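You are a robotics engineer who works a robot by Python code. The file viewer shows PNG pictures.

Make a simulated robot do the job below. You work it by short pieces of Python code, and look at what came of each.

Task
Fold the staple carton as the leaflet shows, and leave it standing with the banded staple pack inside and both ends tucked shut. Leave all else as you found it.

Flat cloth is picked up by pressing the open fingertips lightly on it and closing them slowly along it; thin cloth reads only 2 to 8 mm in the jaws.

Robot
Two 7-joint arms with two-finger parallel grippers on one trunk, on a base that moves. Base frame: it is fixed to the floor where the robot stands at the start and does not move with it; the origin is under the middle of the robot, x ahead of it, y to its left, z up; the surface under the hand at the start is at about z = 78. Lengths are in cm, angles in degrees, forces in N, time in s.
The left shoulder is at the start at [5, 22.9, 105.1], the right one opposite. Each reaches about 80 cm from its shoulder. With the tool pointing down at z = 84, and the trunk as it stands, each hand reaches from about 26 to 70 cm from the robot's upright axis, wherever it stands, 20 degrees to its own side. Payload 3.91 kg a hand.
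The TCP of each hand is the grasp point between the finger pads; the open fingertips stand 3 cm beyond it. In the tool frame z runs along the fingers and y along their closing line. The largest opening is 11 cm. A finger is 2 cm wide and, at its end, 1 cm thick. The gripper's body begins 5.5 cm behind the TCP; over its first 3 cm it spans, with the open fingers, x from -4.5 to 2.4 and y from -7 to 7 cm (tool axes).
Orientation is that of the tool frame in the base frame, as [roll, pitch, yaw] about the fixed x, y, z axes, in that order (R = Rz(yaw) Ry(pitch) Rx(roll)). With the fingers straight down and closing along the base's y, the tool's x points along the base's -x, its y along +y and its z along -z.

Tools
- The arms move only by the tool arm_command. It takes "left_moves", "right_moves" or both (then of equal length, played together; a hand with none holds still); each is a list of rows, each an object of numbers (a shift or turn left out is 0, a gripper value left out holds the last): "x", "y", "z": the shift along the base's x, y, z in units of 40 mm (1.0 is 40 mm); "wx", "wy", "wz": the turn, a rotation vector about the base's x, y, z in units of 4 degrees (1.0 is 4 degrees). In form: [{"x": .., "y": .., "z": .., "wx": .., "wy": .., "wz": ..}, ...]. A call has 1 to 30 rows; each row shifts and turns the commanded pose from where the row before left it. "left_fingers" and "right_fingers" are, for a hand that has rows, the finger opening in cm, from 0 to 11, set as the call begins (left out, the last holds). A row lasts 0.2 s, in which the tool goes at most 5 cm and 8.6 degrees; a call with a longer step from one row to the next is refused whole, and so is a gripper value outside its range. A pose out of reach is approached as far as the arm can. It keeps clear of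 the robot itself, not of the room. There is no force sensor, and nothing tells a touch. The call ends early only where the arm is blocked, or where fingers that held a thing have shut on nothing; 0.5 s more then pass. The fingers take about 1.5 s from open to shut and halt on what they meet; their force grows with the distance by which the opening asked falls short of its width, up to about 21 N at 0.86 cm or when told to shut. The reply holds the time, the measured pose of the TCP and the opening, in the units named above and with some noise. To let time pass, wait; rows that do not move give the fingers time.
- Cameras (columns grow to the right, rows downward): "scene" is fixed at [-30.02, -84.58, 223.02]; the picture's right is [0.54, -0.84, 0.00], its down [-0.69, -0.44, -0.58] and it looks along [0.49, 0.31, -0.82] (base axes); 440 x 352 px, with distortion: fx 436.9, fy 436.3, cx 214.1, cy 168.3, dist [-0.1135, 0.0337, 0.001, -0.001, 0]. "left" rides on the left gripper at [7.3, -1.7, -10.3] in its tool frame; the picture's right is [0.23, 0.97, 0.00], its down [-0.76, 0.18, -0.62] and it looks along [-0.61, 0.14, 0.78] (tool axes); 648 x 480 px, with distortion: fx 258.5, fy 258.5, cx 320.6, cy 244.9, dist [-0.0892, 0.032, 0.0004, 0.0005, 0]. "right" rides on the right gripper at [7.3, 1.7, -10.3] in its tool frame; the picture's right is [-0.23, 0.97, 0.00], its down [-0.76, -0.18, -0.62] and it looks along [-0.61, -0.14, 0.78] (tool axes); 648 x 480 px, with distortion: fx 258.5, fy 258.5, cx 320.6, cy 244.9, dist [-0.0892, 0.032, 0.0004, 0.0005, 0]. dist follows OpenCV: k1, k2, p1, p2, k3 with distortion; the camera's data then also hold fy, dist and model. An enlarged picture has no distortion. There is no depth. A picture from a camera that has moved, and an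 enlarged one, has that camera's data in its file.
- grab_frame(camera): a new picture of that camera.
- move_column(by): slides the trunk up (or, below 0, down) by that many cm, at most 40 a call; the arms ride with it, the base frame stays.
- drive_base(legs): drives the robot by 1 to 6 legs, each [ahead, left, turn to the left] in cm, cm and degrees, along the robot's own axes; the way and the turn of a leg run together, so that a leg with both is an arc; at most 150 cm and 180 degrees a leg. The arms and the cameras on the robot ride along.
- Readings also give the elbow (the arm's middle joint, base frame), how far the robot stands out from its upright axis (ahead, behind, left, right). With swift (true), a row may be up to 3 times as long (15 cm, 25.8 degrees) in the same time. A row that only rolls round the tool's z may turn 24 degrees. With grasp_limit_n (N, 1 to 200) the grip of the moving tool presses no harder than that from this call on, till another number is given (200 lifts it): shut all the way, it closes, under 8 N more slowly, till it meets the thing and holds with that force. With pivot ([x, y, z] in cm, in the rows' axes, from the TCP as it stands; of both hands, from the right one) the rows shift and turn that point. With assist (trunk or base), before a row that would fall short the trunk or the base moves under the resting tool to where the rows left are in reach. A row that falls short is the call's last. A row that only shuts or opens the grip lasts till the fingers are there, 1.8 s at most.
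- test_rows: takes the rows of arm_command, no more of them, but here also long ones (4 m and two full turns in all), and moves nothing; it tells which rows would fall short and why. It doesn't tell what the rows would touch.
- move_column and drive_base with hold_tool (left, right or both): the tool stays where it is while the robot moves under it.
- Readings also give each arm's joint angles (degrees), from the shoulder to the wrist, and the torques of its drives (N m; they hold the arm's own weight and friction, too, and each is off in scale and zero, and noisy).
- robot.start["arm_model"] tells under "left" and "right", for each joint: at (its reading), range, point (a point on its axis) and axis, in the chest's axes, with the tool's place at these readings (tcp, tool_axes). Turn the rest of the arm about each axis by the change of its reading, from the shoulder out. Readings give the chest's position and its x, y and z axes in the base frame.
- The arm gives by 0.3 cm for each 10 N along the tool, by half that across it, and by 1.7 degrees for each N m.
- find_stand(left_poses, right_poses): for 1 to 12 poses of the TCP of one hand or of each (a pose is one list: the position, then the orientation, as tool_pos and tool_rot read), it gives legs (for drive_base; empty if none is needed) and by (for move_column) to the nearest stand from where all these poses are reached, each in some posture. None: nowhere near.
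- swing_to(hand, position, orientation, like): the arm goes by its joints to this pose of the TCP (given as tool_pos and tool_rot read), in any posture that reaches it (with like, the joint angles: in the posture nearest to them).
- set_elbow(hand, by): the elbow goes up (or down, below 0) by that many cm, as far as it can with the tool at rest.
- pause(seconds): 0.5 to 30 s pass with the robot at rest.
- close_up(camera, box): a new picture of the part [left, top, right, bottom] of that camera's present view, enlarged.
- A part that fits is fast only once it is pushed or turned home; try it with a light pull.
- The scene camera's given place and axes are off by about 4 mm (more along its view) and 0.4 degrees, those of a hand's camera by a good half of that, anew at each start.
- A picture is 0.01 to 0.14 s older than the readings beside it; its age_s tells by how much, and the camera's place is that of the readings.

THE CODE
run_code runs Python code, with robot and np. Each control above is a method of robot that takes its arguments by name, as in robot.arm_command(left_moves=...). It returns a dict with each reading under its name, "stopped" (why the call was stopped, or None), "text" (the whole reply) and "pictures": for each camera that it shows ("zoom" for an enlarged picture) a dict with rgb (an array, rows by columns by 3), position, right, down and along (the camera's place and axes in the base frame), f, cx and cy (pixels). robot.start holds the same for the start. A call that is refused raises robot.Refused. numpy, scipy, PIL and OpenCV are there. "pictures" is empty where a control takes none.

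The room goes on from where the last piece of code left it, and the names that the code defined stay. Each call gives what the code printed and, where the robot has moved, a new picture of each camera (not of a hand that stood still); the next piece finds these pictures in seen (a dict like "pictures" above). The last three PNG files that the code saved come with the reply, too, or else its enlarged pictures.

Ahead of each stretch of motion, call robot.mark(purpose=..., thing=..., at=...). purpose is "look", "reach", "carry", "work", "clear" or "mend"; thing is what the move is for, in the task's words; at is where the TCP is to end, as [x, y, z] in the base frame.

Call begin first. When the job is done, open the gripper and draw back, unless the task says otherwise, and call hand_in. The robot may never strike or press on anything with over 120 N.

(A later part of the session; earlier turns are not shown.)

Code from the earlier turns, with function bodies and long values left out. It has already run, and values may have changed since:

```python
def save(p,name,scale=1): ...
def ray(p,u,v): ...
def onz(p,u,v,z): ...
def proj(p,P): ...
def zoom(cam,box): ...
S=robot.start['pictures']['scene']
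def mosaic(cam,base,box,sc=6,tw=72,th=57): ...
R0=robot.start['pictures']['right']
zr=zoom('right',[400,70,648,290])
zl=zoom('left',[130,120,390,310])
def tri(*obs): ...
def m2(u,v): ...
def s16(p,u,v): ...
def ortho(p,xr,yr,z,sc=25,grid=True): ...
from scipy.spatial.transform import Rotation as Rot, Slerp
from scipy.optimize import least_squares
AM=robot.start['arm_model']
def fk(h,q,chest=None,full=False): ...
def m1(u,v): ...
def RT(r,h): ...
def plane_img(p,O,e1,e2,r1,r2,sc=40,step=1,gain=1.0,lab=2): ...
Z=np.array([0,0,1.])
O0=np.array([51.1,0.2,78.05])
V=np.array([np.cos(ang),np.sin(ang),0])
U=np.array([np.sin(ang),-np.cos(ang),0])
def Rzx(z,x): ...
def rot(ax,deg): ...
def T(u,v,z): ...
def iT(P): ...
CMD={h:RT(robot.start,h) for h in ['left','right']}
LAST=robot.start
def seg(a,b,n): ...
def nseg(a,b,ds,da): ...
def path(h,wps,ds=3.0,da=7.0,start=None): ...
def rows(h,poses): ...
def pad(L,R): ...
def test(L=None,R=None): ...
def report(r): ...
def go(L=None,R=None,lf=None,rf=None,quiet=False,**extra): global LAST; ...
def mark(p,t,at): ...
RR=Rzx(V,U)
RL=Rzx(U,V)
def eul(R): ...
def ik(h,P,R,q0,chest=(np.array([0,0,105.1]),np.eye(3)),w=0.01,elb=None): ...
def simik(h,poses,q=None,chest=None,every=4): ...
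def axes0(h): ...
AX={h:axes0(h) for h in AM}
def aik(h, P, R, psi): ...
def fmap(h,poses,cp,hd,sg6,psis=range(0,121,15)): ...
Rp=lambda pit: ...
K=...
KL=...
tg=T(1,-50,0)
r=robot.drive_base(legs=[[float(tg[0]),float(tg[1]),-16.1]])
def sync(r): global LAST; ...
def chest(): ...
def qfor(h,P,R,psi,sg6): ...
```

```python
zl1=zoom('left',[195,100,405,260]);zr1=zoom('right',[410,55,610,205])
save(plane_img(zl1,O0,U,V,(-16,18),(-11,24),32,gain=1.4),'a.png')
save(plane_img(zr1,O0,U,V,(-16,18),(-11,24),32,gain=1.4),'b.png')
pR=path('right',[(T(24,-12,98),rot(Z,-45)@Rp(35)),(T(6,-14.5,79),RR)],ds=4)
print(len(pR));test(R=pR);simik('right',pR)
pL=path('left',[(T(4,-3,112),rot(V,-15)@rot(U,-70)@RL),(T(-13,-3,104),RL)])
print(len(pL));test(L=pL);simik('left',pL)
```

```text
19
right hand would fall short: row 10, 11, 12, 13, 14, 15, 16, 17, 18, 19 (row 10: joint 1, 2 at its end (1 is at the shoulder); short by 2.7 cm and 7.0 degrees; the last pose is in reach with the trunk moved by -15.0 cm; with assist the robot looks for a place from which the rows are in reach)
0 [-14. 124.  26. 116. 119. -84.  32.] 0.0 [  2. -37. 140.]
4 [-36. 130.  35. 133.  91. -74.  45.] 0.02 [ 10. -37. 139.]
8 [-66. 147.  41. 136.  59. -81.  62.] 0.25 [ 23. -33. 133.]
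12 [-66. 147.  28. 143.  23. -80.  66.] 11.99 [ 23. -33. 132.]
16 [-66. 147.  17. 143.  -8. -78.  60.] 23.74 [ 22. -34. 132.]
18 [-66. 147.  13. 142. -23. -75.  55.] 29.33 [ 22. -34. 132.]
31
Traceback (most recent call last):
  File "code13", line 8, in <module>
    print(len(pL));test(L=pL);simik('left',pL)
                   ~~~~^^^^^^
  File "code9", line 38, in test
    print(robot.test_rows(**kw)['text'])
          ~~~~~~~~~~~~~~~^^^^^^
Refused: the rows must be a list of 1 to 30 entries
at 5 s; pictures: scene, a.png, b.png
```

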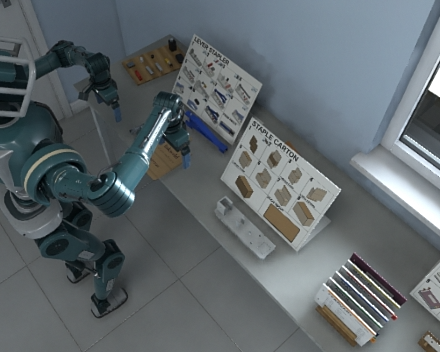

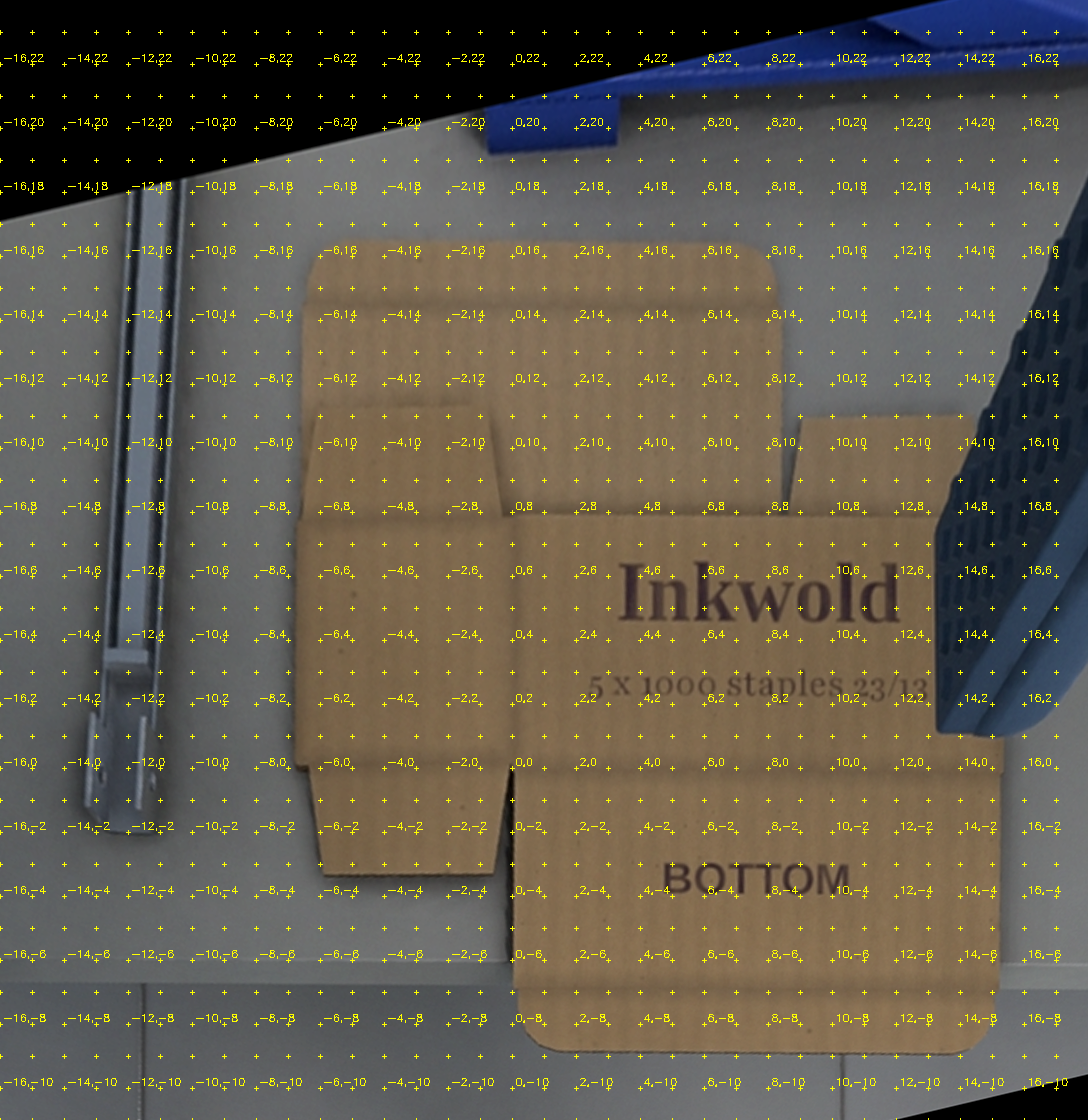

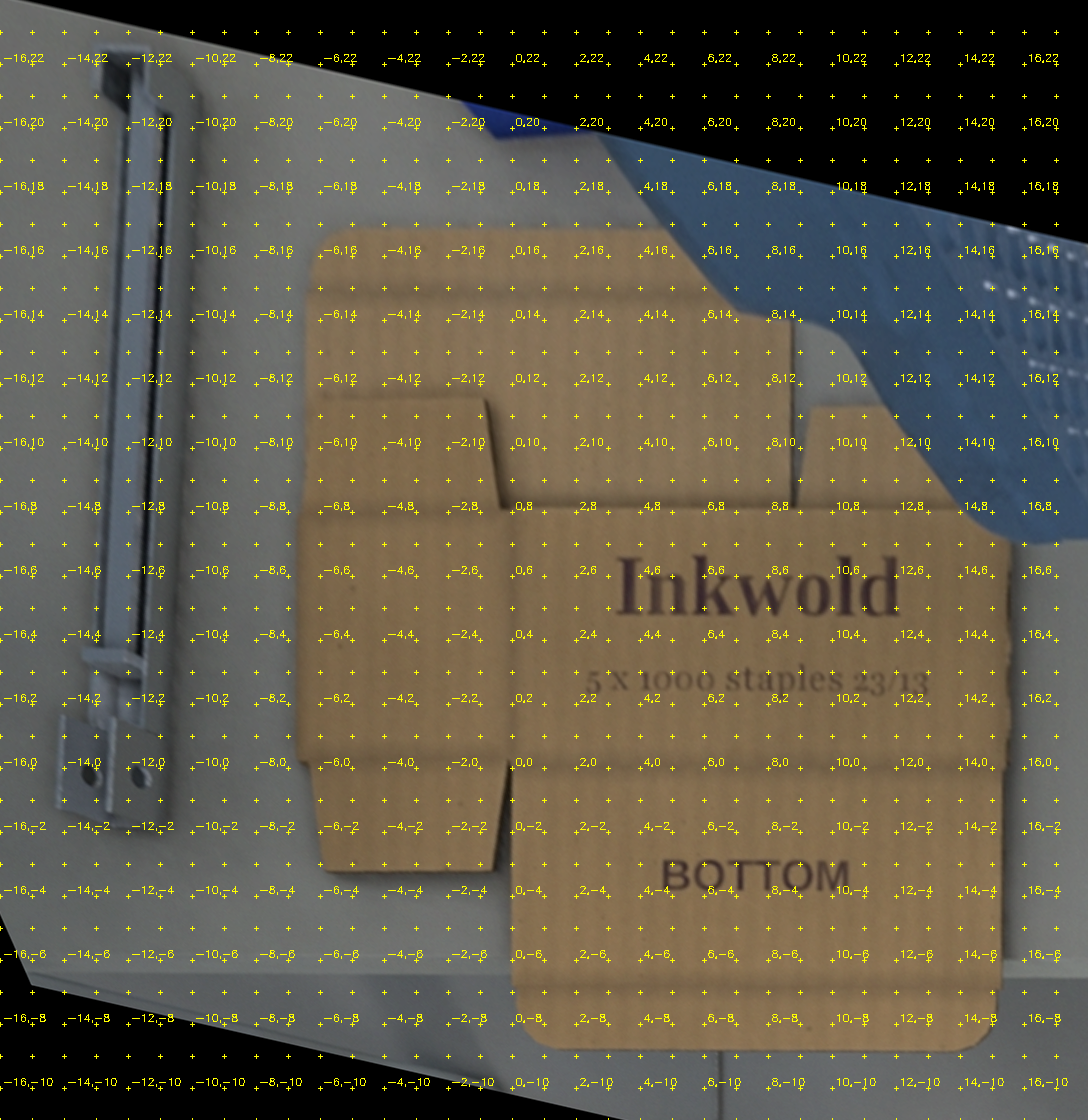

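```python
def swing(h,P,R,q):
    global LAST
    r=robot.swing_to(hand=h,position=[float(a) for a in P],orientation=[float(a) for a in eul(R)],like=[float(a) for a in q])
    LAST=r;CMD[h]=(np.array(P),R);report(r);return r
P=T(14,-16,96);R=rot(Z,-15)@Rp(65)
q1=qfor('right',P,R,75,-1);q0=np.array(LAST['right_joint angles']);print(q1)
for s in np.linspace(0,1,9): print(iT(fk('right',q0+(q1-q0)*s,chest())[0]))
mark('reach','bottom flap of the staple carton',T(6,-9.5,78))
swing('right',P,R,q1)
P=T(-13,-3,104)
mark('reach','side wall of the staple carton',P)
swing('left',P,RL,qfor('left',P,RL,55,1))
```

```text
[  35.32   32.27  -95.82  136.65  -34.04 -118.42    2.64]
[ 35.66 -11.09 121.25]
[ 44.53 -13.27 113.98]
[ 49.2  -16.04 106.15]
[ 49.73 -17.87  98.84]
[ 46.62 -18.05  93.02]
[ 40.51 -16.81  89.49]
[ 32.17 -15.17  88.83]
[ 22.79 -14.52  91.17]
[ 14. -16.  96.]
t 9.1 stopped None chest [4.53, 12.42, 123.16]
left uvz [ -0.55 -13.   112.62] err [-0.03 -0.03  0.22] [0. 0. 0.] grip 10.99 
   q [80.2, 14.2, -64.1, 110.8, 89.1, -115.2, 94.2] elb [46.06, 30.6, 118.91] 
   tq [12.57, -0.32, 5.28, 0.3, 0.04, -0.04, -0.02]
right uvz [ 13.89 -15.87  96.1 ] err [0.15 0.07 0.1 ] [ 0.31 -0.07 -0.2 ] grip 10.97 
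   q [27.6, 32.8, -88.7, 137.0, -39.0, -114.4, -3.1] elb [11.04, -28.9, 98.98] 
   tq [4.24, 1.23, 3.03, 4.61, -0.84, 0.18, 0.05]
t 13.8 stopped None chest [4.53, 12.42, 123.18]
left uvz [-13.04  -2.98 103.97] err [ 0.03  0.04 -0.03] [-0.22 -0.04 -0.  ] grip 10.99 
   q [30.0, 46.4, -37.9, 90.7, -36.8, 64.5, 0.9] elb [33.37, 50.54, 104.52] 
   tq [10.96, 5.0, 5.27, 4.08, 0.83, -0.1, 0.05]
right uvz [ 13.91 -15.87  96.07] err [0.15 0.05 0.07] [ 0.31 -0.07 -0.2 ] grip 10.97 
   q [27.6, 32.9, -88.7, 137.0, -38.9, -114.3, -3.1] elb [10.96, -28.7, 99.16] 
   tq [4.47, 1.16, 3.13, 4.87, -0.72, 0.09, 0.01]
at 14 s; pictures: scene, right, left
```

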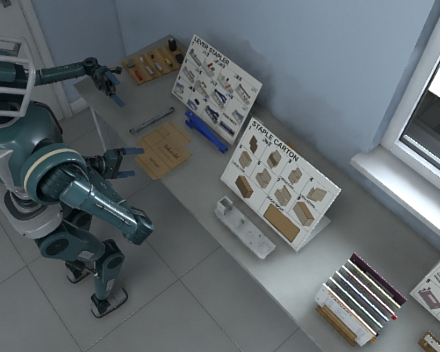

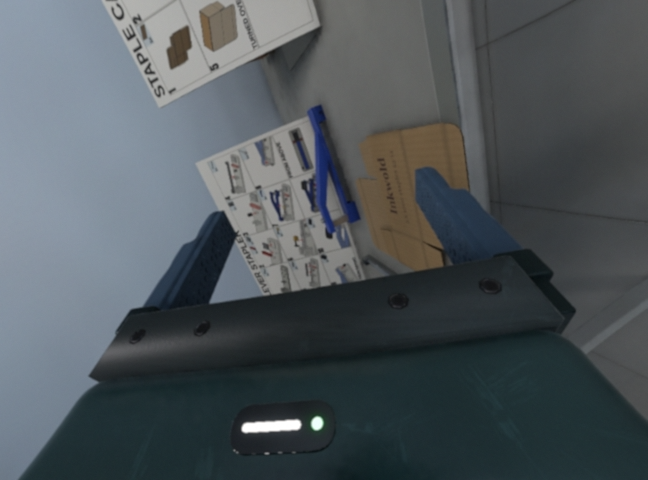

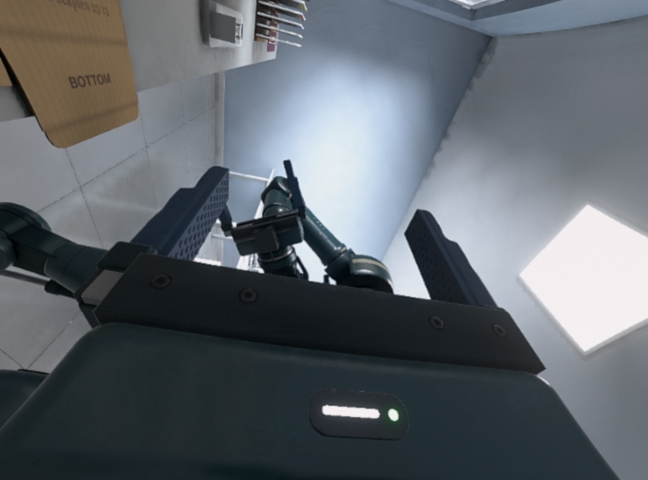

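```python
pR=path('right',[(T(6,-15,81),rot(U,-3)@RR),(T(4.5,-13.5,77.9),RR)],ds=3)
test(R=pR)
mark('reach','bottom flap of the staple carton',T(4.5,-9.5,77.9))
go(R=pR,rf=3.0)
z=zoom('right',[220,110,440,290]);save(z,'a.png',1.5)
for v in [-8.85,-6.1]:
  for zz_ in [77.5,78.0]: print(v,zz_,proj(z,[T(4.5,v,zz_),T(9,v,zz_)])*1.5)
```

```text
right hand would fall short: row 7, 8 (row 7: the arm would meet the robot's body; short by 0.5 cm and 0.0 degrees; the last pose is in reach with the trunk moved by -5.0 cm; with assist the robot looks for a place from which the rows are in reach)
t 15.6 stopped None chest [4.52, 12.41, 123.21]
left uvz [-13.02  -2.98 104.01] err [0.03 0.01 0.01] [-0.19  0.06  0.  ] grip 10.99 
   q [30.0, 46.4, -37.9, 90.7, -36.8, 64.5, 0.9] elb [33.37, 50.54, 104.52] 
   tq [9.98, 4.29, 5.32, 3.48, 0.85, -0.02, -0.05]
right uvz [  5.4  -14.37  79.68] err [-1.08 -0.62  1.78] [ 0.4   1.76 -0.  ] grip 3.02 
   q [16.9, 18.7, -95.6, 85.2, -72.5, -88.2, 24.1] elb [9.17, -21.07, 94.43] 
   tq [4.15, -1.15, 2.5, 4.76, -0.76, -0.28, -0.03]
-8.85 77.5 [[579.23 325.07]
 [533.    47.89]]
-8.85 78.0 [[550.63 331.5 ]
 [499.23  56.67]]
-6.1 77.5 [[560.82 261.58]
 [517.55   9.88]]
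-6.1 78.0 [[535.45 267.5 ]
 [488.19  17.67]]
at 16 s; pictures: scene, right, a.png
```

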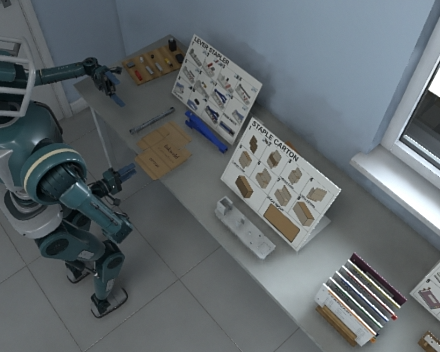

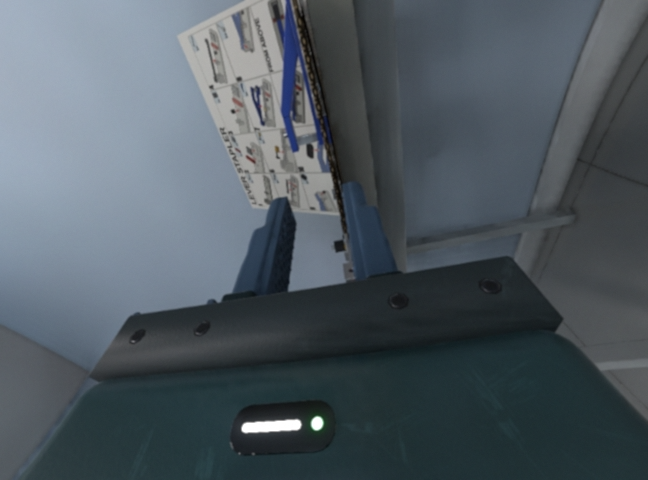

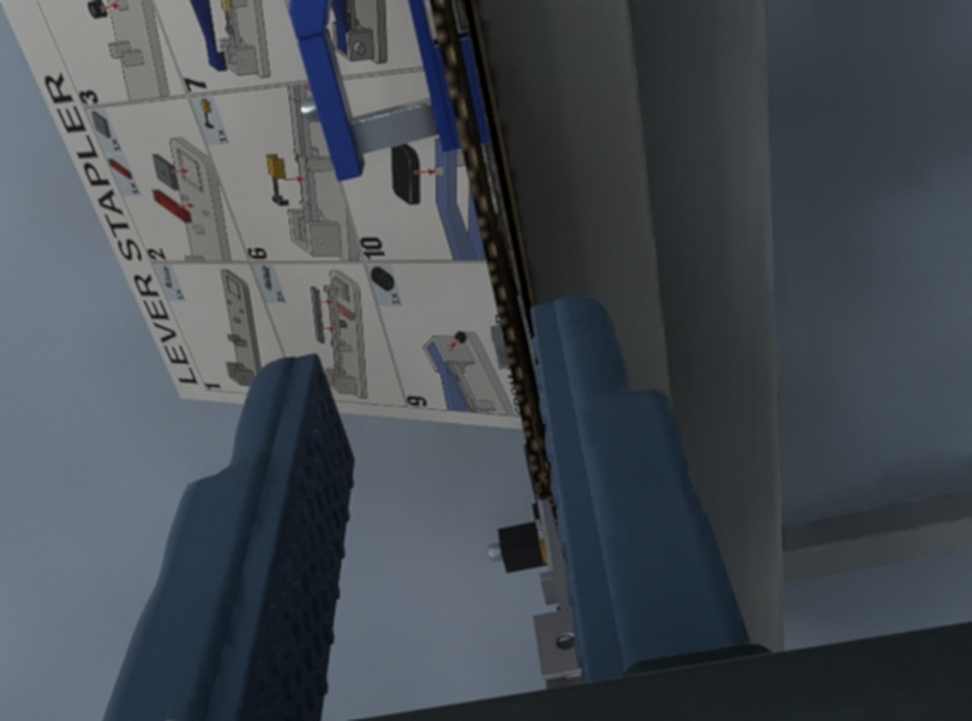

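```python
print(LAST['text'][:400])
CMD['right']=RT(LAST,'right')
def s15(p,u,v): return (p,(u+.5)/1.5-.5,(v+.5)/1.5-.5)
def onplane(p,u,v,O,n):
    o,d=ray(p,u,v);return o+d*((np.array(O)-o)@n)/(d@n)
def tool_pt(r,h,obs,x=1.0):
    P,R=RT(r,h);return R.T@(onplane(*obs,P+x*R[:,0],R[:,0])-P)
print(tool_pt(LAST,'right',s15(z,531,306)),tool_pt(LAST,'right',s15(z,318,355)),tool_pt(LAST,'right',s15(z,355,460),-1))
print(tool_pt(robot.start,'right',s16(zr,185,360)),tool_pt(robot.start,'right',s16(zr,186,466),-1))
print(tool_pt(robot.start,'left',s16(zl,411,211)),tool_pt(robot.start,'left',s16(zl,411,332),-1))
P,R=RT(LAST,'right');print(R.T@(z['position']-P))
for u,v in [(449,100),(468,100),(505,340),(520,340)]: print(iT(onplane(*s15(z,u,v),T(0,-8.85,0),V)))
for u,v in [(497,100),(640,100)]: print(iT(onplane(*s15(z,u,v),T(0,-6.1,0),V)))
for yaw in [0,10,20]:
  for u in [4.5,7]:
    Ry=rot(Z,yaw)@RR
    print(yaw,u);test(R=path('right',[(T(u,-12.7,78.2),Ry),(T(u,-9.4,78.2),Ry),(T(u,-14.5,78.2),Ry)],ds=1.5))
```

```text
clock: 15.6
left_tool_pos: [51.85, 13.53, 104.01]
left_tool_rot: [89.8, 0.0, -16.1]
left_grip_width: 10.99
left_joint angles: [30.0, 46.4, -37.9, 90.7, -36.8, 64.5, 0.9]
left_joint torques: [9.98, 4.29, 5.32, 3.48, 0.85, -0.02, -0.05]
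left_elbow: [33.37, 50.54, 104.52]
right_tool_pos: [35.8, -1.0, 79.68]
right_tool_rot: [-91.8, -0.1, -106.1]
right_grip_width: 3.02
right_joint angles: [16.9, 18.7, 
[1.   1.33 2.76] [ 1.   -1.78  2.66] [-1.   -1.84  2.89]
[1.   5.5  2.76] [-1.    5.55  2.85]
[ 1.   -5.36  3.3 ] [-1.   -5.36  3.37]
[  7.24   1.67 -10.25]
[ 8.6  -8.85 78.85]
[ 8.53 -8.85 78.57]
[ 4.54 -8.85 78.8 ]
[ 4.48 -8.85 78.55]
[ 7.7  -6.1  78.12]
[ 7.1  -6.1  75.67]
0 4.5
right hand would fall short: row 1, 2, 8, 9 (row 1: the arm would meet the robot's body; short by 1.2 cm and 1.0 degrees; the last pose is in reach with the trunk moved by -5.0 cm; with assist the robot looks for a place from which the rows are in reach)
0 7
right hand would fall short: row 1, 2, 8, 9 (row 1: the arm would meet the robot's body; short by 1.4 cm and 1.0 degrees; the last pose is in reach with the trunk moved by -5.0 cm; with assist the robot looks for a place from which the rows are in reach)
10 4.5
right hand would fall short: row 1, 2, 8, 9 (row 1: the arm would meet the robot's body; short by 1.2 cm and 5.0 degrees; the last pose is in reach with the trunk moved by -5.0 cm; with assist the robot looks for a place from which the rows are in reach)
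10 7
right hand would fall short: row 1, 2, 8, 9 (row 1: the arm would meet the robot's body; short by 1.4 cm and 5.0 degrees; the last pose is in reach with the trunk moved by -5.0 cm; with assist the robot looks for a place from which the rows are in reach)
20 4.5
right hand would fall short: row 1, 2, 3, 9, 10 (row 1: the arm would meet the robot's body; short by 0.8 cm and 7.0 degrees; the last pose is in reach with the trunk moved by -5.0 cm; with assist the robot looks for a place from which the rows are in reach)
20 7
right hand would fall short: row 1, 2, 3, 9, 10 (row 1: the arm would meet the robot's body; short by 0.9 cm and 7.0 degrees; the last pose is in reach with the trunk moved by -5.0 cm; with assist the robot looks for a place from which the rows are in reach)
at 16 s; pictures: scene
```

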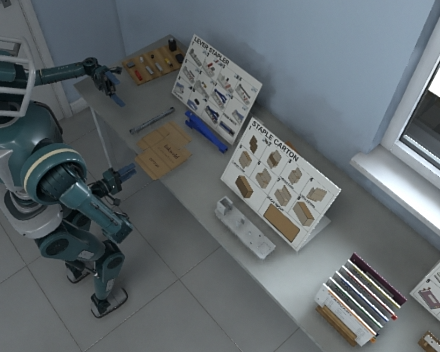

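```python
z3=z;r3=LAST
zlf=zoom('left',[170,140,470,260]);rlf=LAST
save(np.clip(zlf['rgb']*2.2,0,255).astype(np.uint8),'a.png',2)
zs2=zoom('scene',[128,118,202,184]);save(np.clip(zs2['rgb']*1.5,0,255).astype(np.uint8),'b.png',2)
save(R0['rgb'][150:270,190:450],'c.png',5)
print(LAST['text'][400:])
```

```text
-95.6, 85.2, -72.5, -88.2, 24.1]
right_joint torques: [4.15, -1.15, 2.5, 4.76, -0.76, -0.28, -0.03]
right_elbow: [9.17, -21.07, 94.43]
right hand out of reach, approached as far as the arm can: row 7 (row 7: the arm would meet the robot's body; short by 0.5 cm and 0.0 degrees)
right joints allow a turn about the tool's z of: [40.0, -210.0]
trunk travel left (down, up): [-45.1, 5.2]
robot x, y, heading: [4.6, 12.41, -15.9]
stands out: [55.3, 29.5, 51.8, 37.1]
chest position: [4.52, 12.41, 123.21]
chest axes: [[0.962, -0.2731, 0.0001], [0.2731, 0.962, 0.0001], [-0.0001, -0.0001, 1.0]]
at 16 s; pictures: a.png, b.png, c.png
```

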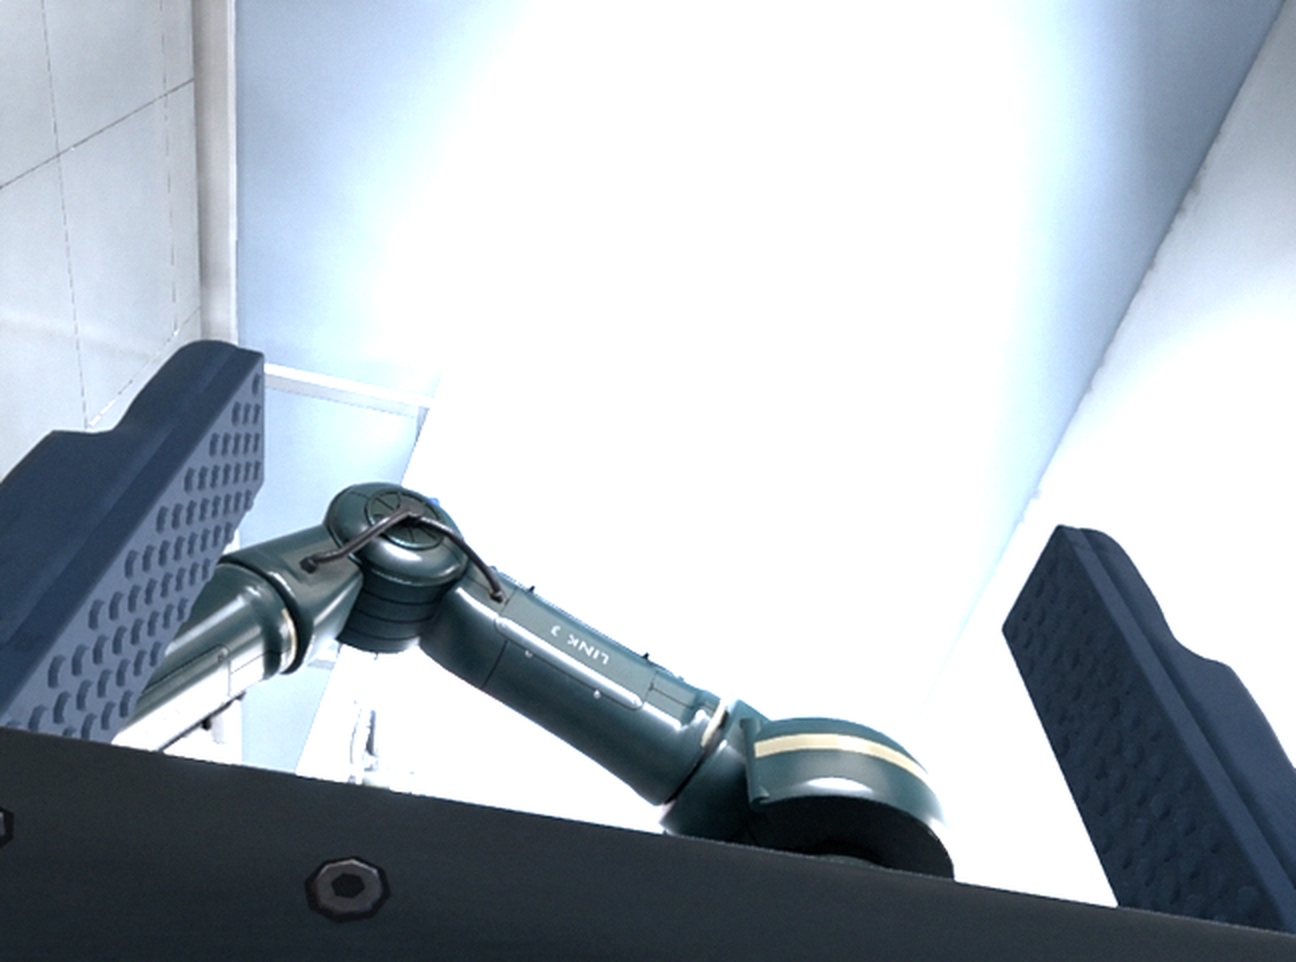

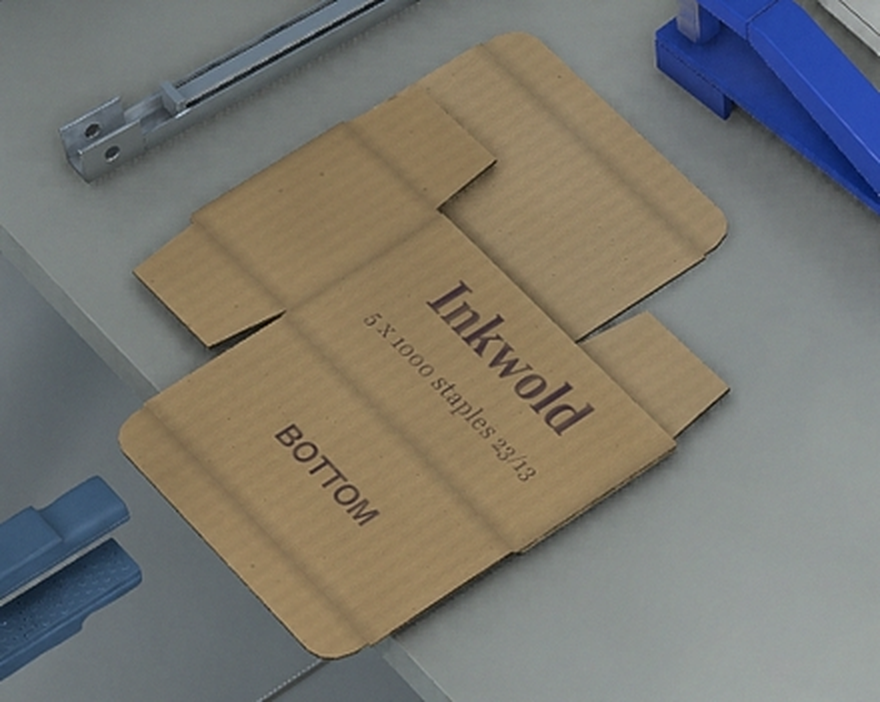

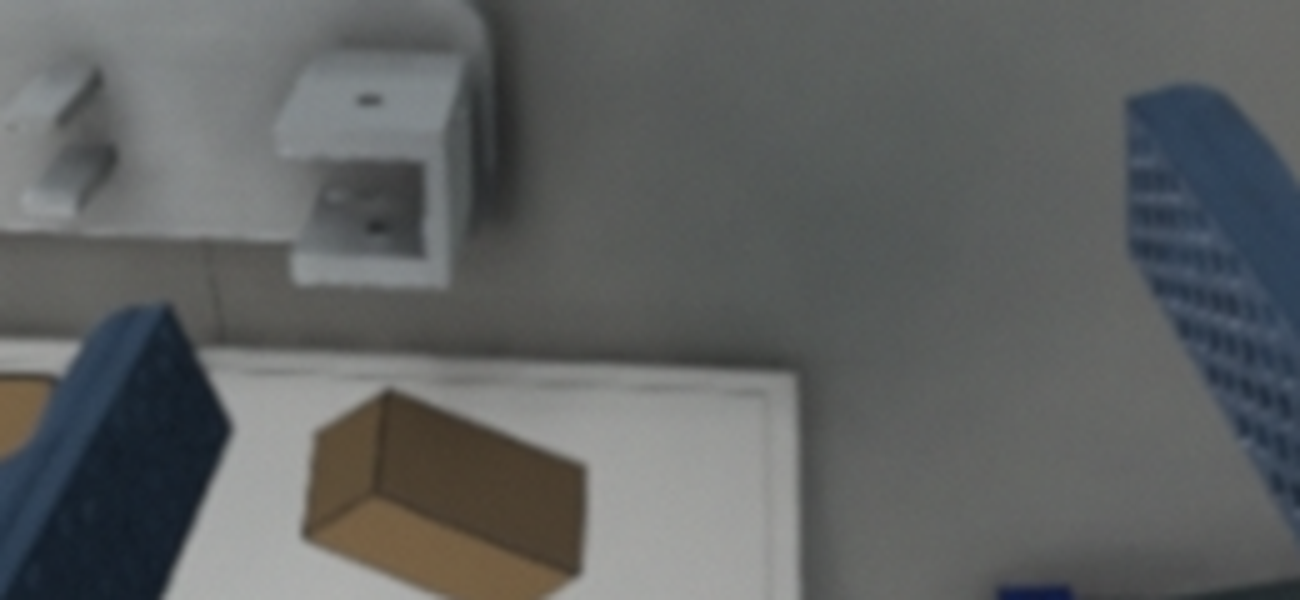

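```python
def sk(p,u,v,k): return (p,(u+.5)/k-.5,(v+.5)/k-.5)
def fix(p,c):
    B=np.array([p['right'],p['down'],p['along']],float).T
    q=dict(p);q['position']=np.array(p['position'])+B@c[:3];B2=B@Rot.from_rotvec(np.radians(c[3:])).as_matrix()
    q['right'],q['down'],q['along']=B2.T;return q
def TP(r,h,x): P,R=RT(r,h);return P+R@np.array(x,float)
def rawpx(u,v): 
    return (R0,190+(u+.5)/5-.5,150+(v+.5)/5-.5)
FO=[('left',rlf,'left',sk(zlf,264,352,2),1,-5.5),('left',rlf,'left',sk(zlf,264,481,2),-1,-5.5),('left',rlf,'left',sk(zlf,1058,524,2),1,5.5),('left',rlf,'left',sk(zlf,1002,629,2),-1,5.5),
('left',robot.start,'left',s16(zl,411,211),1,-5.5),('left',robot.start,'left',s16(zl,411,332),-1,-5.5),
('right',r3,'right',s15(z3,531,306),1,1.51),('right',r3,'right',s15(z3,318,355),1,-1.51),('right',r3,'right',s15(z3,355,460),-1,-1.51),
('right',robot.start,'right',s16(zr,185,360),1,5.49),('right',robot.start,'right',s16(zr,186,466),-1,5.49),('right',robot.start,'right',rawpx(168,302),1,-5.49),('right',robot.start,'right',rawpx(233,428),-1,-5.49),
('scene',r3,'right',sk(zs2,142,570,2),1,1.51),('scene',r3,'right',sk(zs2,111,538,2),-1,1.51)]
def fromplane(p,x,y): 
    u,v=proj(p,O0+(x/32-16)*U+(24-y/32)*V)[0];return (p,u,v)
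PO=[[('right',s16(zr,815,263)),('left',s16(zl,686,478)),('left',fromplane(zl1,494,874)),('right',fromplane(zr1,492,870)),('scene',sk(zs2,207,347,2))],
[('right',s16(zr,940,268)),('left',s16(zl,817,531)),('left',fromplane(zl1,323,875)),('right',fromplane(zr1,325,870)),('scene',sk(zs2,132,272,2))],
[('right',s16(zr,747,344)),('left',s16(zl,630,537)),('left',fromplane(zl1,511,767)),('right',fromplane(zr1,509,763)),('scene',sk(zs2,286,311,2))],
[('right',s16(zr,473,134)),('left',s16(zl,218,155)),('left',fromplane(zl1,1000,994)),('right',fromplane(zr1,1001,991)),('scene',sk(zs2,369,646,2))],
[('right',s16(zr,606,563)),('right',fromplane(zr1,484,399)),('scene',sk(zs2,496,160,2))]]
P0=np.array([tri(*[o for _,o in ob])[0] for ob in PO])
ci={'left':0,'right':1,'scene':2}
def res(x):
    C=x[:18].reshape(3,6);e=x[18:21];Ps=x[21:].reshape(-1,3);out=[]
    for c,r,h,(p,u,v),sx,y in FO:
        o,d=ray(fix(p,C[ci[c]]),u,v);out+=list(np.cross(TP(r,h,[sx*(1+e[0]),y+np.sign(y)*e[1],3+e[2]])-o,d)/(0.04 if c!='scene' else 0.07))
    for Pp,ob in zip(Ps,PO):
        for c,(p,u,v) in ob:
            o,d=ray(fix(p,C[ci[c]]),u,v);out+=list(np.cross(Pp-o,d)/0.08)
    out+=list((C/np.array([[.2]*3+[.2]*3]*2+[[.4,.4,.8,.4,.4,.4]])).ravel());out+=list(e/0.04)
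    return np.array(out)
s=least_squares(res,np.r_[np.zeros(21),P0.ravel()])
C=s.x[:18].reshape(3,6);print(C,s.x[18:21],np.sqrt(np.mean(s.fun**2)));print(np.array([iT(p) for p in s.x[21:].reshape(-1,3)]))
CAL={c:C[i] for c,i in ci.items()}
zc=fix(z3,CAL['right'])
for u,v in [(449,100),(468,100),(505,340),(520,340)]: print(iT(onplane(*s15(zc,u,v),T(0,-8.85,0),V)))
for u,v in [(497,100),(640,100)]: print(iT(onplane(*s15(zc,u,v),T(0,-6.1,0),V)))
zc=fix(zs2,CAL['scene'])
for u,v in [(388,640),(452,700),(160,390),(2,226)]: print('edge',iT(onz(*sk(zc,u,v,2),77.9)))
for u,v in [(140,475),(300,640)]: print('tuck',iT(onz(*sk(zc,u,v,2),78.5)))
```

```text
[[-0.29  0.11 -0.16 -0.02  0.13 -0.01]
 [ 0.16 -0.11  0.05  0.02 -0.12 -0.  ]
 [ 0.01 -0.1   0.28  0.11 -0.14 -0.07]] [-0.03  0.09 -0.01] 0.7337403310353622
[[-0.44 -3.31 78.28]
 [-5.75 -3.28 78.06]
 [ 0.12  0.02 78.33]
 [15.36 -7.06 78.43]
 [-0.53 11.16 78.44]]
[ 8.66 -8.85 78.71]
[ 8.59 -8.85 78.43]
[ 4.63 -8.85 78.66]
[ 4.57 -8.85 78.41]
[ 7.76 -6.1  77.99]
[ 7.17 -6.1  75.55]
edge [15.23 -6.24 77.9 ]
edge [19.   -6.07 77.9 ]
edge [-0.26 -5.84 77.9 ]
edge [-11.32  -5.82  77.9 ]
tuck [ 3.06 -9.03 78.5 ]
tuck [13.4  -8.95 78.5 ]
at 16 s; pictures: none, as the robot has not moved
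```

```python
_zoom=zoom
def zoom(cam,box): return fix(_zoom(cam,box),CAL[cam])
def frame(cam): return fix(robot.grab_frame(camera=cam)['pictures'][cam],CAL[cam])
def go(L=None,R=None,lf=None,rf=None,quiet=False,**extra):
    global LAST
    L,R=pad(L,R);n=len(L or R)
    for i in range(0,n,30):
        kw=dict(extra);tk={}
        if L:
            tk['left_moves']=kw['left_moves']=rows('left',L[i:i+30])
            if lf is not None and i==0: kw['left_fingers']=lf
        if R:
            tk['right_moves']=kw['right_moves']=rows('right',R[i:i+30])
            if rf is not None and i==0: kw['right_fingers']=rf
        t=robot.test_rows(**tk)['text']
        if 'fall short' in t and 'row ' in t and not kw.pop('force',False): raise RuntimeError('not moved: '+t)
        kw.pop('force',None)
        r=robot.arm_command(**kw);LAST=r
        if L: CMD['left']=L[i:i+30][-1]
        if R: CMD['right']=R[i:i+30][-1]
        if r['stopped'] or 'out of reach' in r['text']:
            print(r['text']);report(r)
            if L: CMD['left']=RT(r,'left')
            if R: CMD['right']=RT(r,'right')
            raise RuntimeError('stopped')
    if not quiet: report(r)
    return r
mark('reach','bottom flap of the staple carton',T(4.5,-9.35,78.45))
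r=robot.set_elbow(hand='right',by=6);LAST=r;CMD['right']=RT(r,'right');report(r)
test(R=path('right',[(T(4.5,-12.7,78.45),RR),(T(4.5,-9.4,78.45),RR),(T(4.5,-15,78.45),RR),(T(4.5,-9.4,78.45),RR),(T(4.5,-6,95),RR)],ds=1.5))
```

```text
t 17.2 stopped None chest [4.58, 12.5, 122.98]
left uvz [-13.    -2.98 104.02] err [ 0.02 -0.    0.02] [-0.29  0.08  0.  ] grip 10.99 
   q [30.1, 46.5, -37.9, 90.9, -36.8, 64.4, 1.1] elb [33.35, 50.21, 104.37] 
   tq [10.48, 5.3, 5.22, 4.27, 0.78, -0.09, -0.04]
right uvz [  5.42 -14.36  79.72] err [0. 0. 0.] [0. 0. 0.] grip 3.02 
   q [44.8, 5.3, -136.5, 85.7, -34.5, -113.6, 42.6] elb [22.56, -17.88, 99.98] 
   tq [5.92, -1.73, 3.6, 2.79, -0.63, -0.54, -0.06]
right hand would fall short: row 1, 2, 8, 9 (row 1: the arm would meet the robot's body; short by 1.1 cm and 1.0 degrees; another posture of the arm reaches the last pose; with assist the robot looks for a place from which the rows are in reach)
at 17 s; pictures: scene
```

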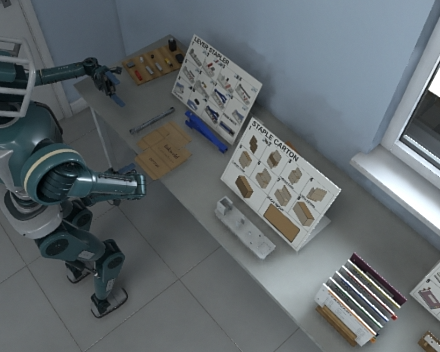

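```python
r=robot.move_column(by=-7,hold_tool='right');sync(r);report(r)
test(R=path('right',[(T(4.5,-12.7,78.45),RR),(T(4.5,-9.4,78.45),RR),(T(4.5,-15,78.45),RR),(T(4.5,-9.4,78.45),RR),(T(4.5,-6,88),RR)],ds=1.5))
```

```text
t 18.9 stopped None chest [4.47, 12.44, 115.96]
left uvz [-13.03  -3.11  97.  ] err [0. 0. 0.] [0. 0. 0.] grip 10.99 
   q [30.0, 46.4, -37.8, 90.8, -36.8, 64.5, 1.0] elb [33.66, 50.71, 97.75] 
   tq [10.38, 4.93, 4.6, 3.57, 0.77, -0.04, -0.1]
right uvz [  5.49 -14.26  79.9 ] err [0. 0. 0.] [0. 0. 0.] grip 3.02 
   q [47.3, 12.9, -127.9, 102.6, -43.1, -115.3, 28.1] elb [22.39, -21.97, 94.31] 
   tq [6.52, -1.64, 3.45, 3.3, -0.72, -0.43, 0.05]
every row is in reach
at 19 s; pictures: scene, left
```

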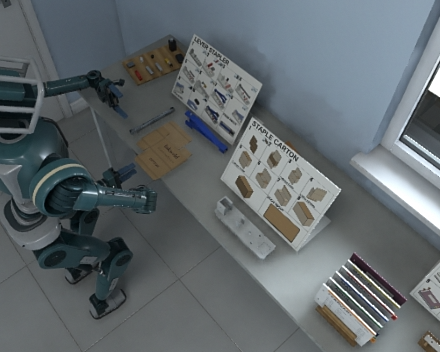

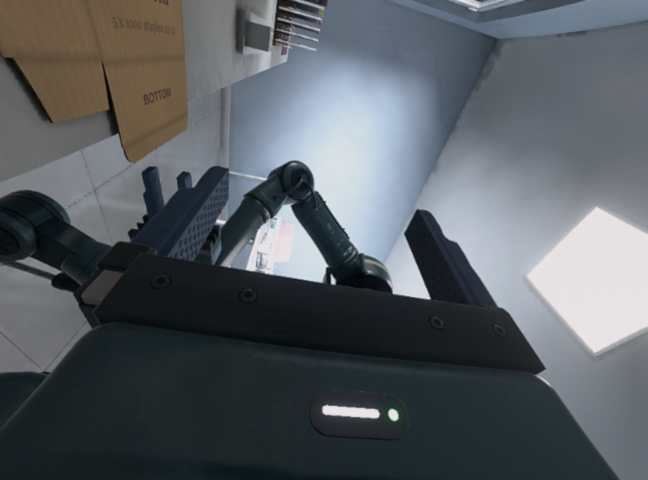

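```python
def hold(h,n=1): return [CMD[h]]*n
mark('reach','bottom flap of the staple carton',T(4.5,-9.6,78.45))
go(R=path('right',[(T(4.7,-12.7,78.5),RR,2),(T(4.5,-9.6,78.45),RR,3)]))
err=RT(LAST,'right')[0]-CMD['right'][0]
assert np.linalg.norm(err)<0.35
go(R=hold('right'),rf=0)
mark('carry','staple carton',T(4.5,-14.8,78.45))
go(R=path('right',[(T(4.5,-14.8,78.45),RR,4)]))
save(zoom('scene',[110,118,200,200]),'a.png',2)
save(zoom('right',[220,110,440,290]),'b.png',1.5)
```

```text
t 20.2 stopped None chest [4.47, 12.44, 115.98]
left uvz [-13.04  -3.11  96.96] err [ 0.01  0.01 -0.04] [0. 0. 0.] grip 10.99 
   q [30.0, 46.4, -37.9, 90.7, -36.9, 64.5, 1.0] elb [33.66, 50.71, 97.75] 
   tq [10.22, 4.76, 5.23, 4.01, 0.8, -0.01, -0.04]
right uvz [ 4.45 -9.74 78.34] err [-0.12  0.08 -0.11] [ 0.07 -0.12 -0.  ] grip 3.02 
   q [42.8, 14.5, -118.0, 93.0, -48.3, -103.5, 27.2] elb [20.5, -22.08, 93.18] 
   tq [7.48, -1.97, 3.8, 3.55, -0.73, -0.4, 0.04]
t 21.0 stopped None chest [4.47, 12.44, 115.98]
left uvz [-13.04  -3.11  96.95] err [ 0.01  0.01 -0.05] [0. 0. 0.] grip 10.99 
   q [30.0, 46.4, -37.9, 90.7, -36.9, 64.5, 1.0] elb [33.66, 50.71, 97.75] 
   tq [10.51, 4.82, 5.02, 4.04, 0.84, -0.1, -0.08]
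right uvz [ 4.45 -9.74 78.35] err [-0.12  0.09 -0.1 ] [ 0.07 -0.12 -0.  ] grip 0.16 
   q [42.9, 14.5, -118.1, 93.0, -48.3, -103.6, 27.2] elb [20.5, -22.08, 93.18] 
   tq [7.08, -2.04, 3.93, 3.4, -0.67, -0.42, -0.01]
t 22.2 stopped None chest [4.47, 12.44, 115.96]
left uvz [-13.04  -3.11  96.97] err [ 0.01  0.01 -0.03] [0. 0. 0.] grip 10.99 
   q [30.0, 46.4, -37.8, 90.8, -36.9, 64.5, 1.0] elb [33.66, 50.71, 97.75] 
   tq [10.34, 5.05, 4.93, 3.71, 0.8, -0.09, -0.11]
right uvz [  4.46 -14.84  78.43] err [-0.02  0.05 -0.02] [ 0.07 -0.12 -0.  ] grip 0.15 
   q [28.9, 18.5, -108.3, 97.0, -63.5, -100.9, 18.5] elb [14.31, -22.39, 89.5] 
   tq [4.61, -1.37, 3.15, 4.25, -0.84, -0.18, 0.05]
at 22 s; pictures: scene, right, a.png, b.png
```

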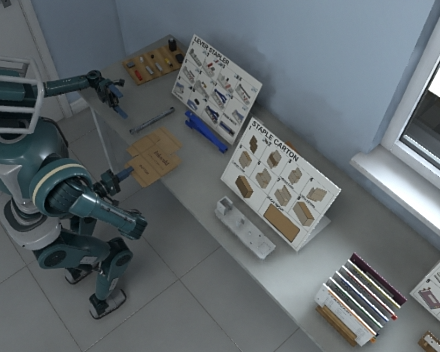

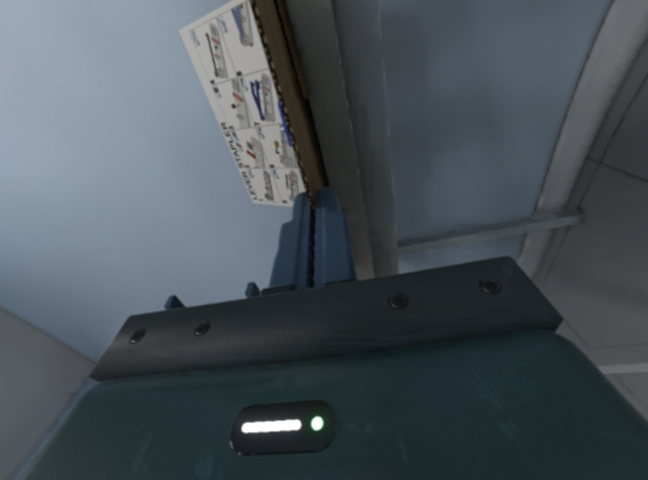

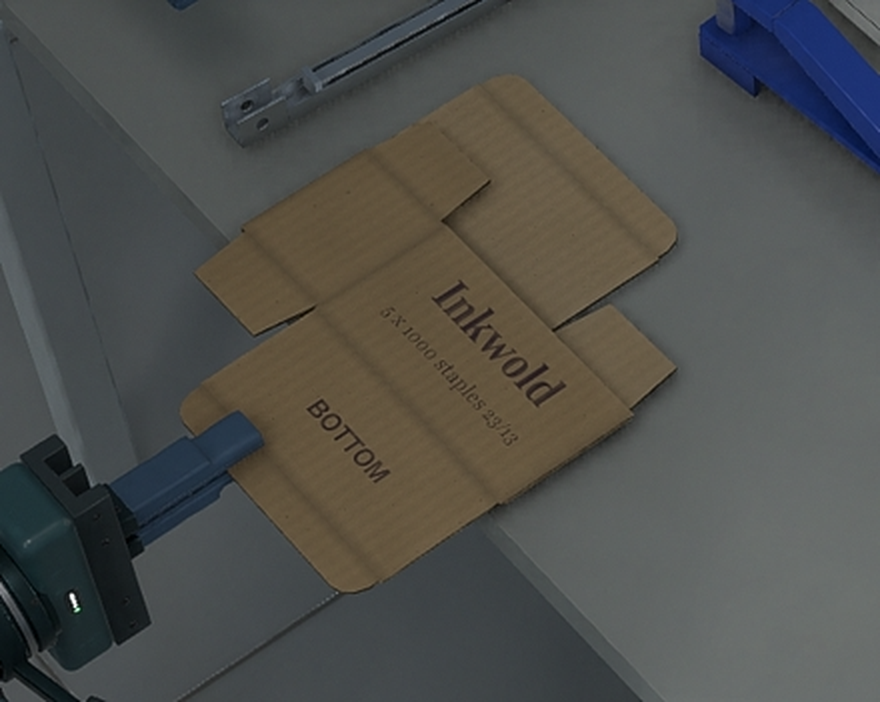

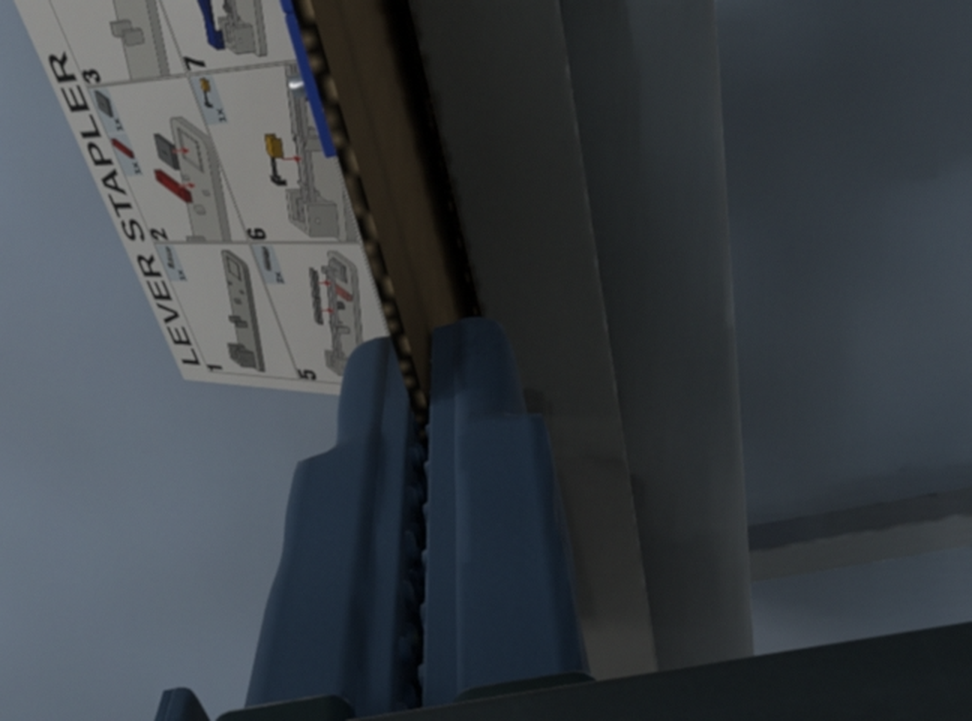

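```python
mark('reach','bottom flap of the staple carton',T(4.5,-9.6,78.45))
go(R=hold('right'),rf=2.2,quiet=True)
go(R=path('right',[(T(4.5,-9.55,78.45),RR,4)]),quiet=True)
go(R=hold('right'),rf=0)
zs=zoom('scene',[110,118,200,200])
save(plane_img(zs,T(0,0,78.5),U,V,(-9,18),(-17,13),32,gain=1.5),'a.png')
save(zoom('right',[220,110,440,290]),'b.png',1.5)
```

```text
t 25.0 stopped None chest [4.45, 12.45, 115.96]
left uvz [-13.04  -3.12  96.95] err [ 0.    0.01 -0.05] [0. 0. 0.] grip 10.99 
   q [30.0, 46.4, -37.9, 90.7, -36.9, 64.5, 1.0] elb [33.66, 50.71, 97.75] 
   tq [10.12, 4.55, 5.22, 4.13, 0.87, -0.07, -0.01]
right uvz [ 4.4  -9.69 78.59] err [-0.11  0.14  0.14] [-0.07 -0.6  -0.1 ] grip 0.17 
   q [32.3, 18.5, -104.3, 93.1, -60.0, -94.6, 20.5] elb [15.99, -22.91, 90.55] 
   tq [5.06, -1.45, 3.1, 3.42, -0.23, -0.04, 0.06]
at 25 s; pictures: scene, right, a.png, b.png
```

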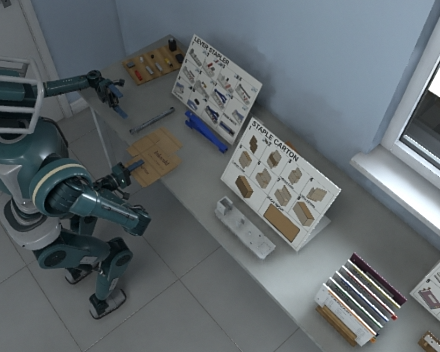

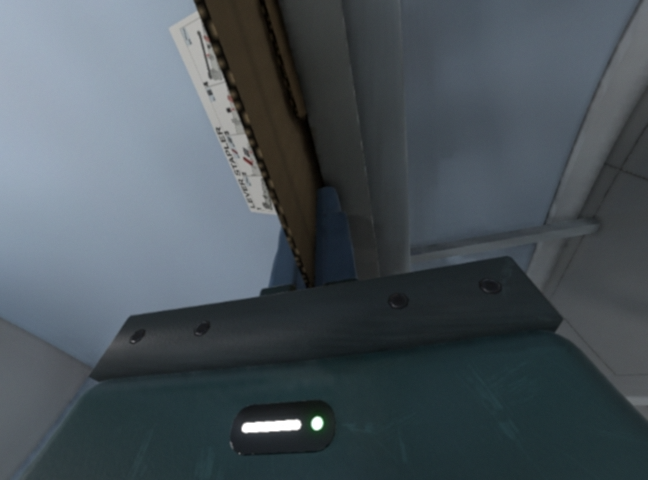

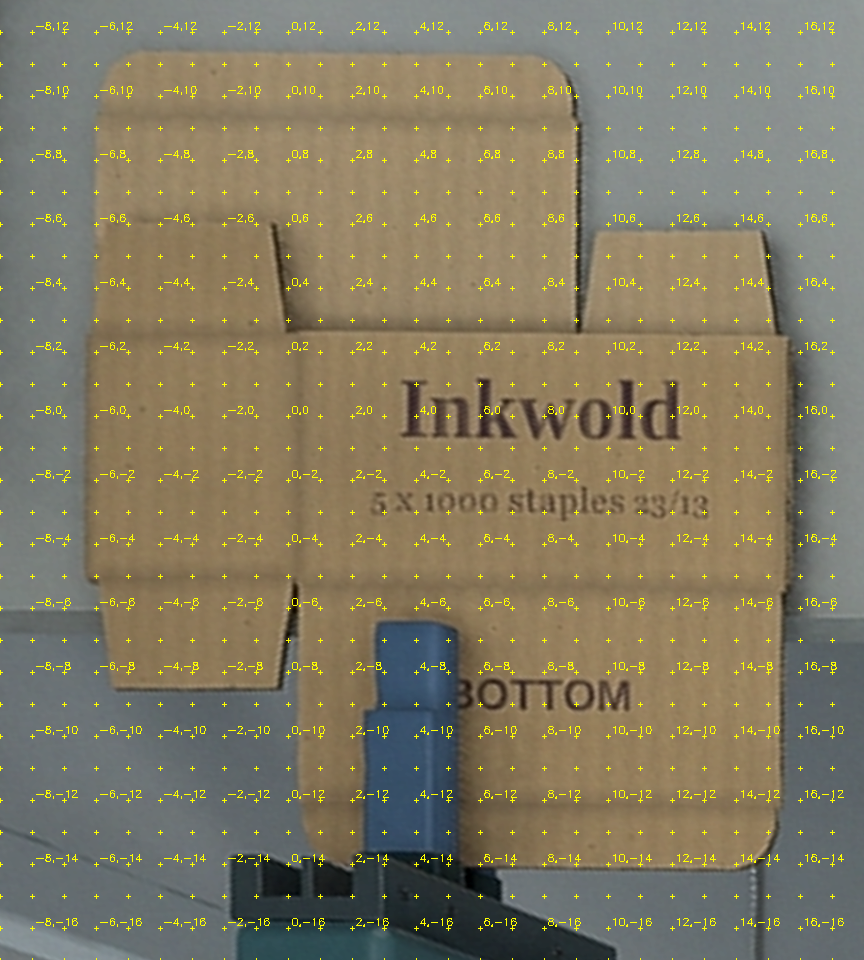

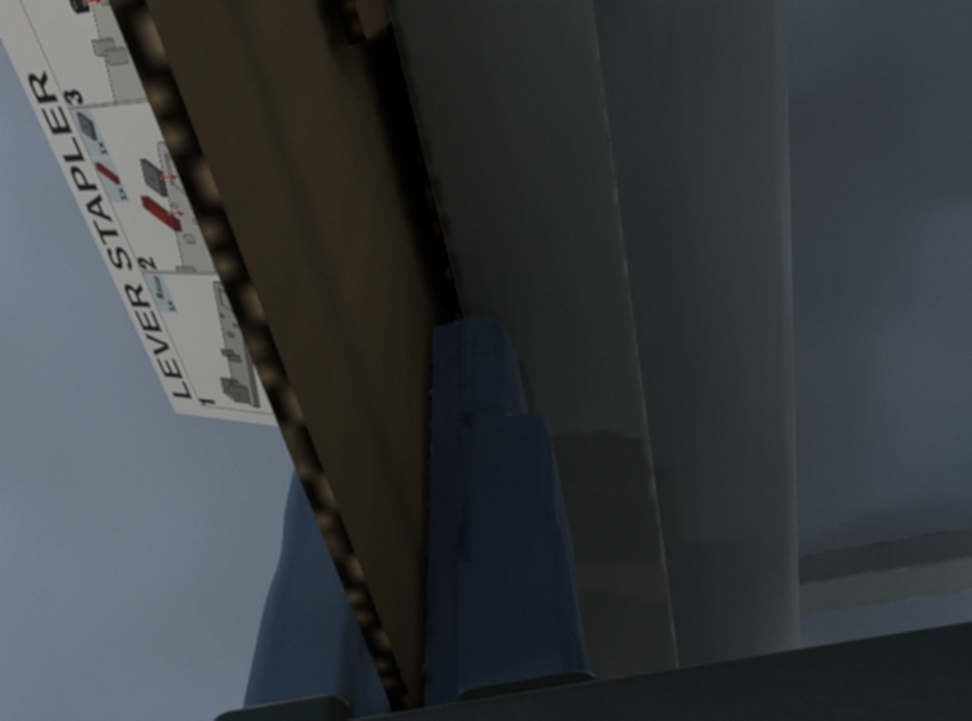

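```python
mark('carry','staple carton',T(4.5,-9.55,94))
go(R=path('right',[(T(4.5,-9.55,80),RR,2),(T(4.5,-9.55,87),RR,4)]),quiet=True)
r=robot.move_column(by=7);sync(r);report(r)
def look(sbox=[95,85,200,185],lbox=[100,0,500,300],rbox=[120,0,520,300],g=1.4):
    global ZS,ZL,ZR
    ZS=zoom('scene',sbox);ZL=zoom('left',lbox);ZR=zoom('right',rbox)
    for p,n,k in [(ZS,'a.png',2),(ZL,'b.png',1.5),(ZR,'c.png',1.5)]:
        save((255*(p['rgb']/255.)**(1/g)).astype(np.uint8),n,k)
look()
```

```text
t 28.1 stopped None chest [4.56, 12.43, 123.16]
left uvz [-12.92  -3.01 103.78] err [0. 0. 0.] [0. 0. 0.] grip 10.99 
   q [29.9, 46.3, -37.9, 90.6, -36.9, 64.6, 0.8] elb [33.65, 50.18, 104.55] 
   tq [10.62, 5.41, 5.12, 4.22, 0.89, -0.14, -0.02]
right uvz [ 4.51 -9.64 93.89] err [0. 0. 0.] [0. 0. 0.] grip 0.16 
   q [37.9, 22.0, -102.4, 110.5, -56.1, -98.8, 8.1] elb [17.58, -25.12, 99.72] 
   tq [7.1, -0.96, 4.59, 4.67, -0.86, -0.17, -0.05]
at 28 s; pictures: scene, right, left, a.png, b.png, c.png
```

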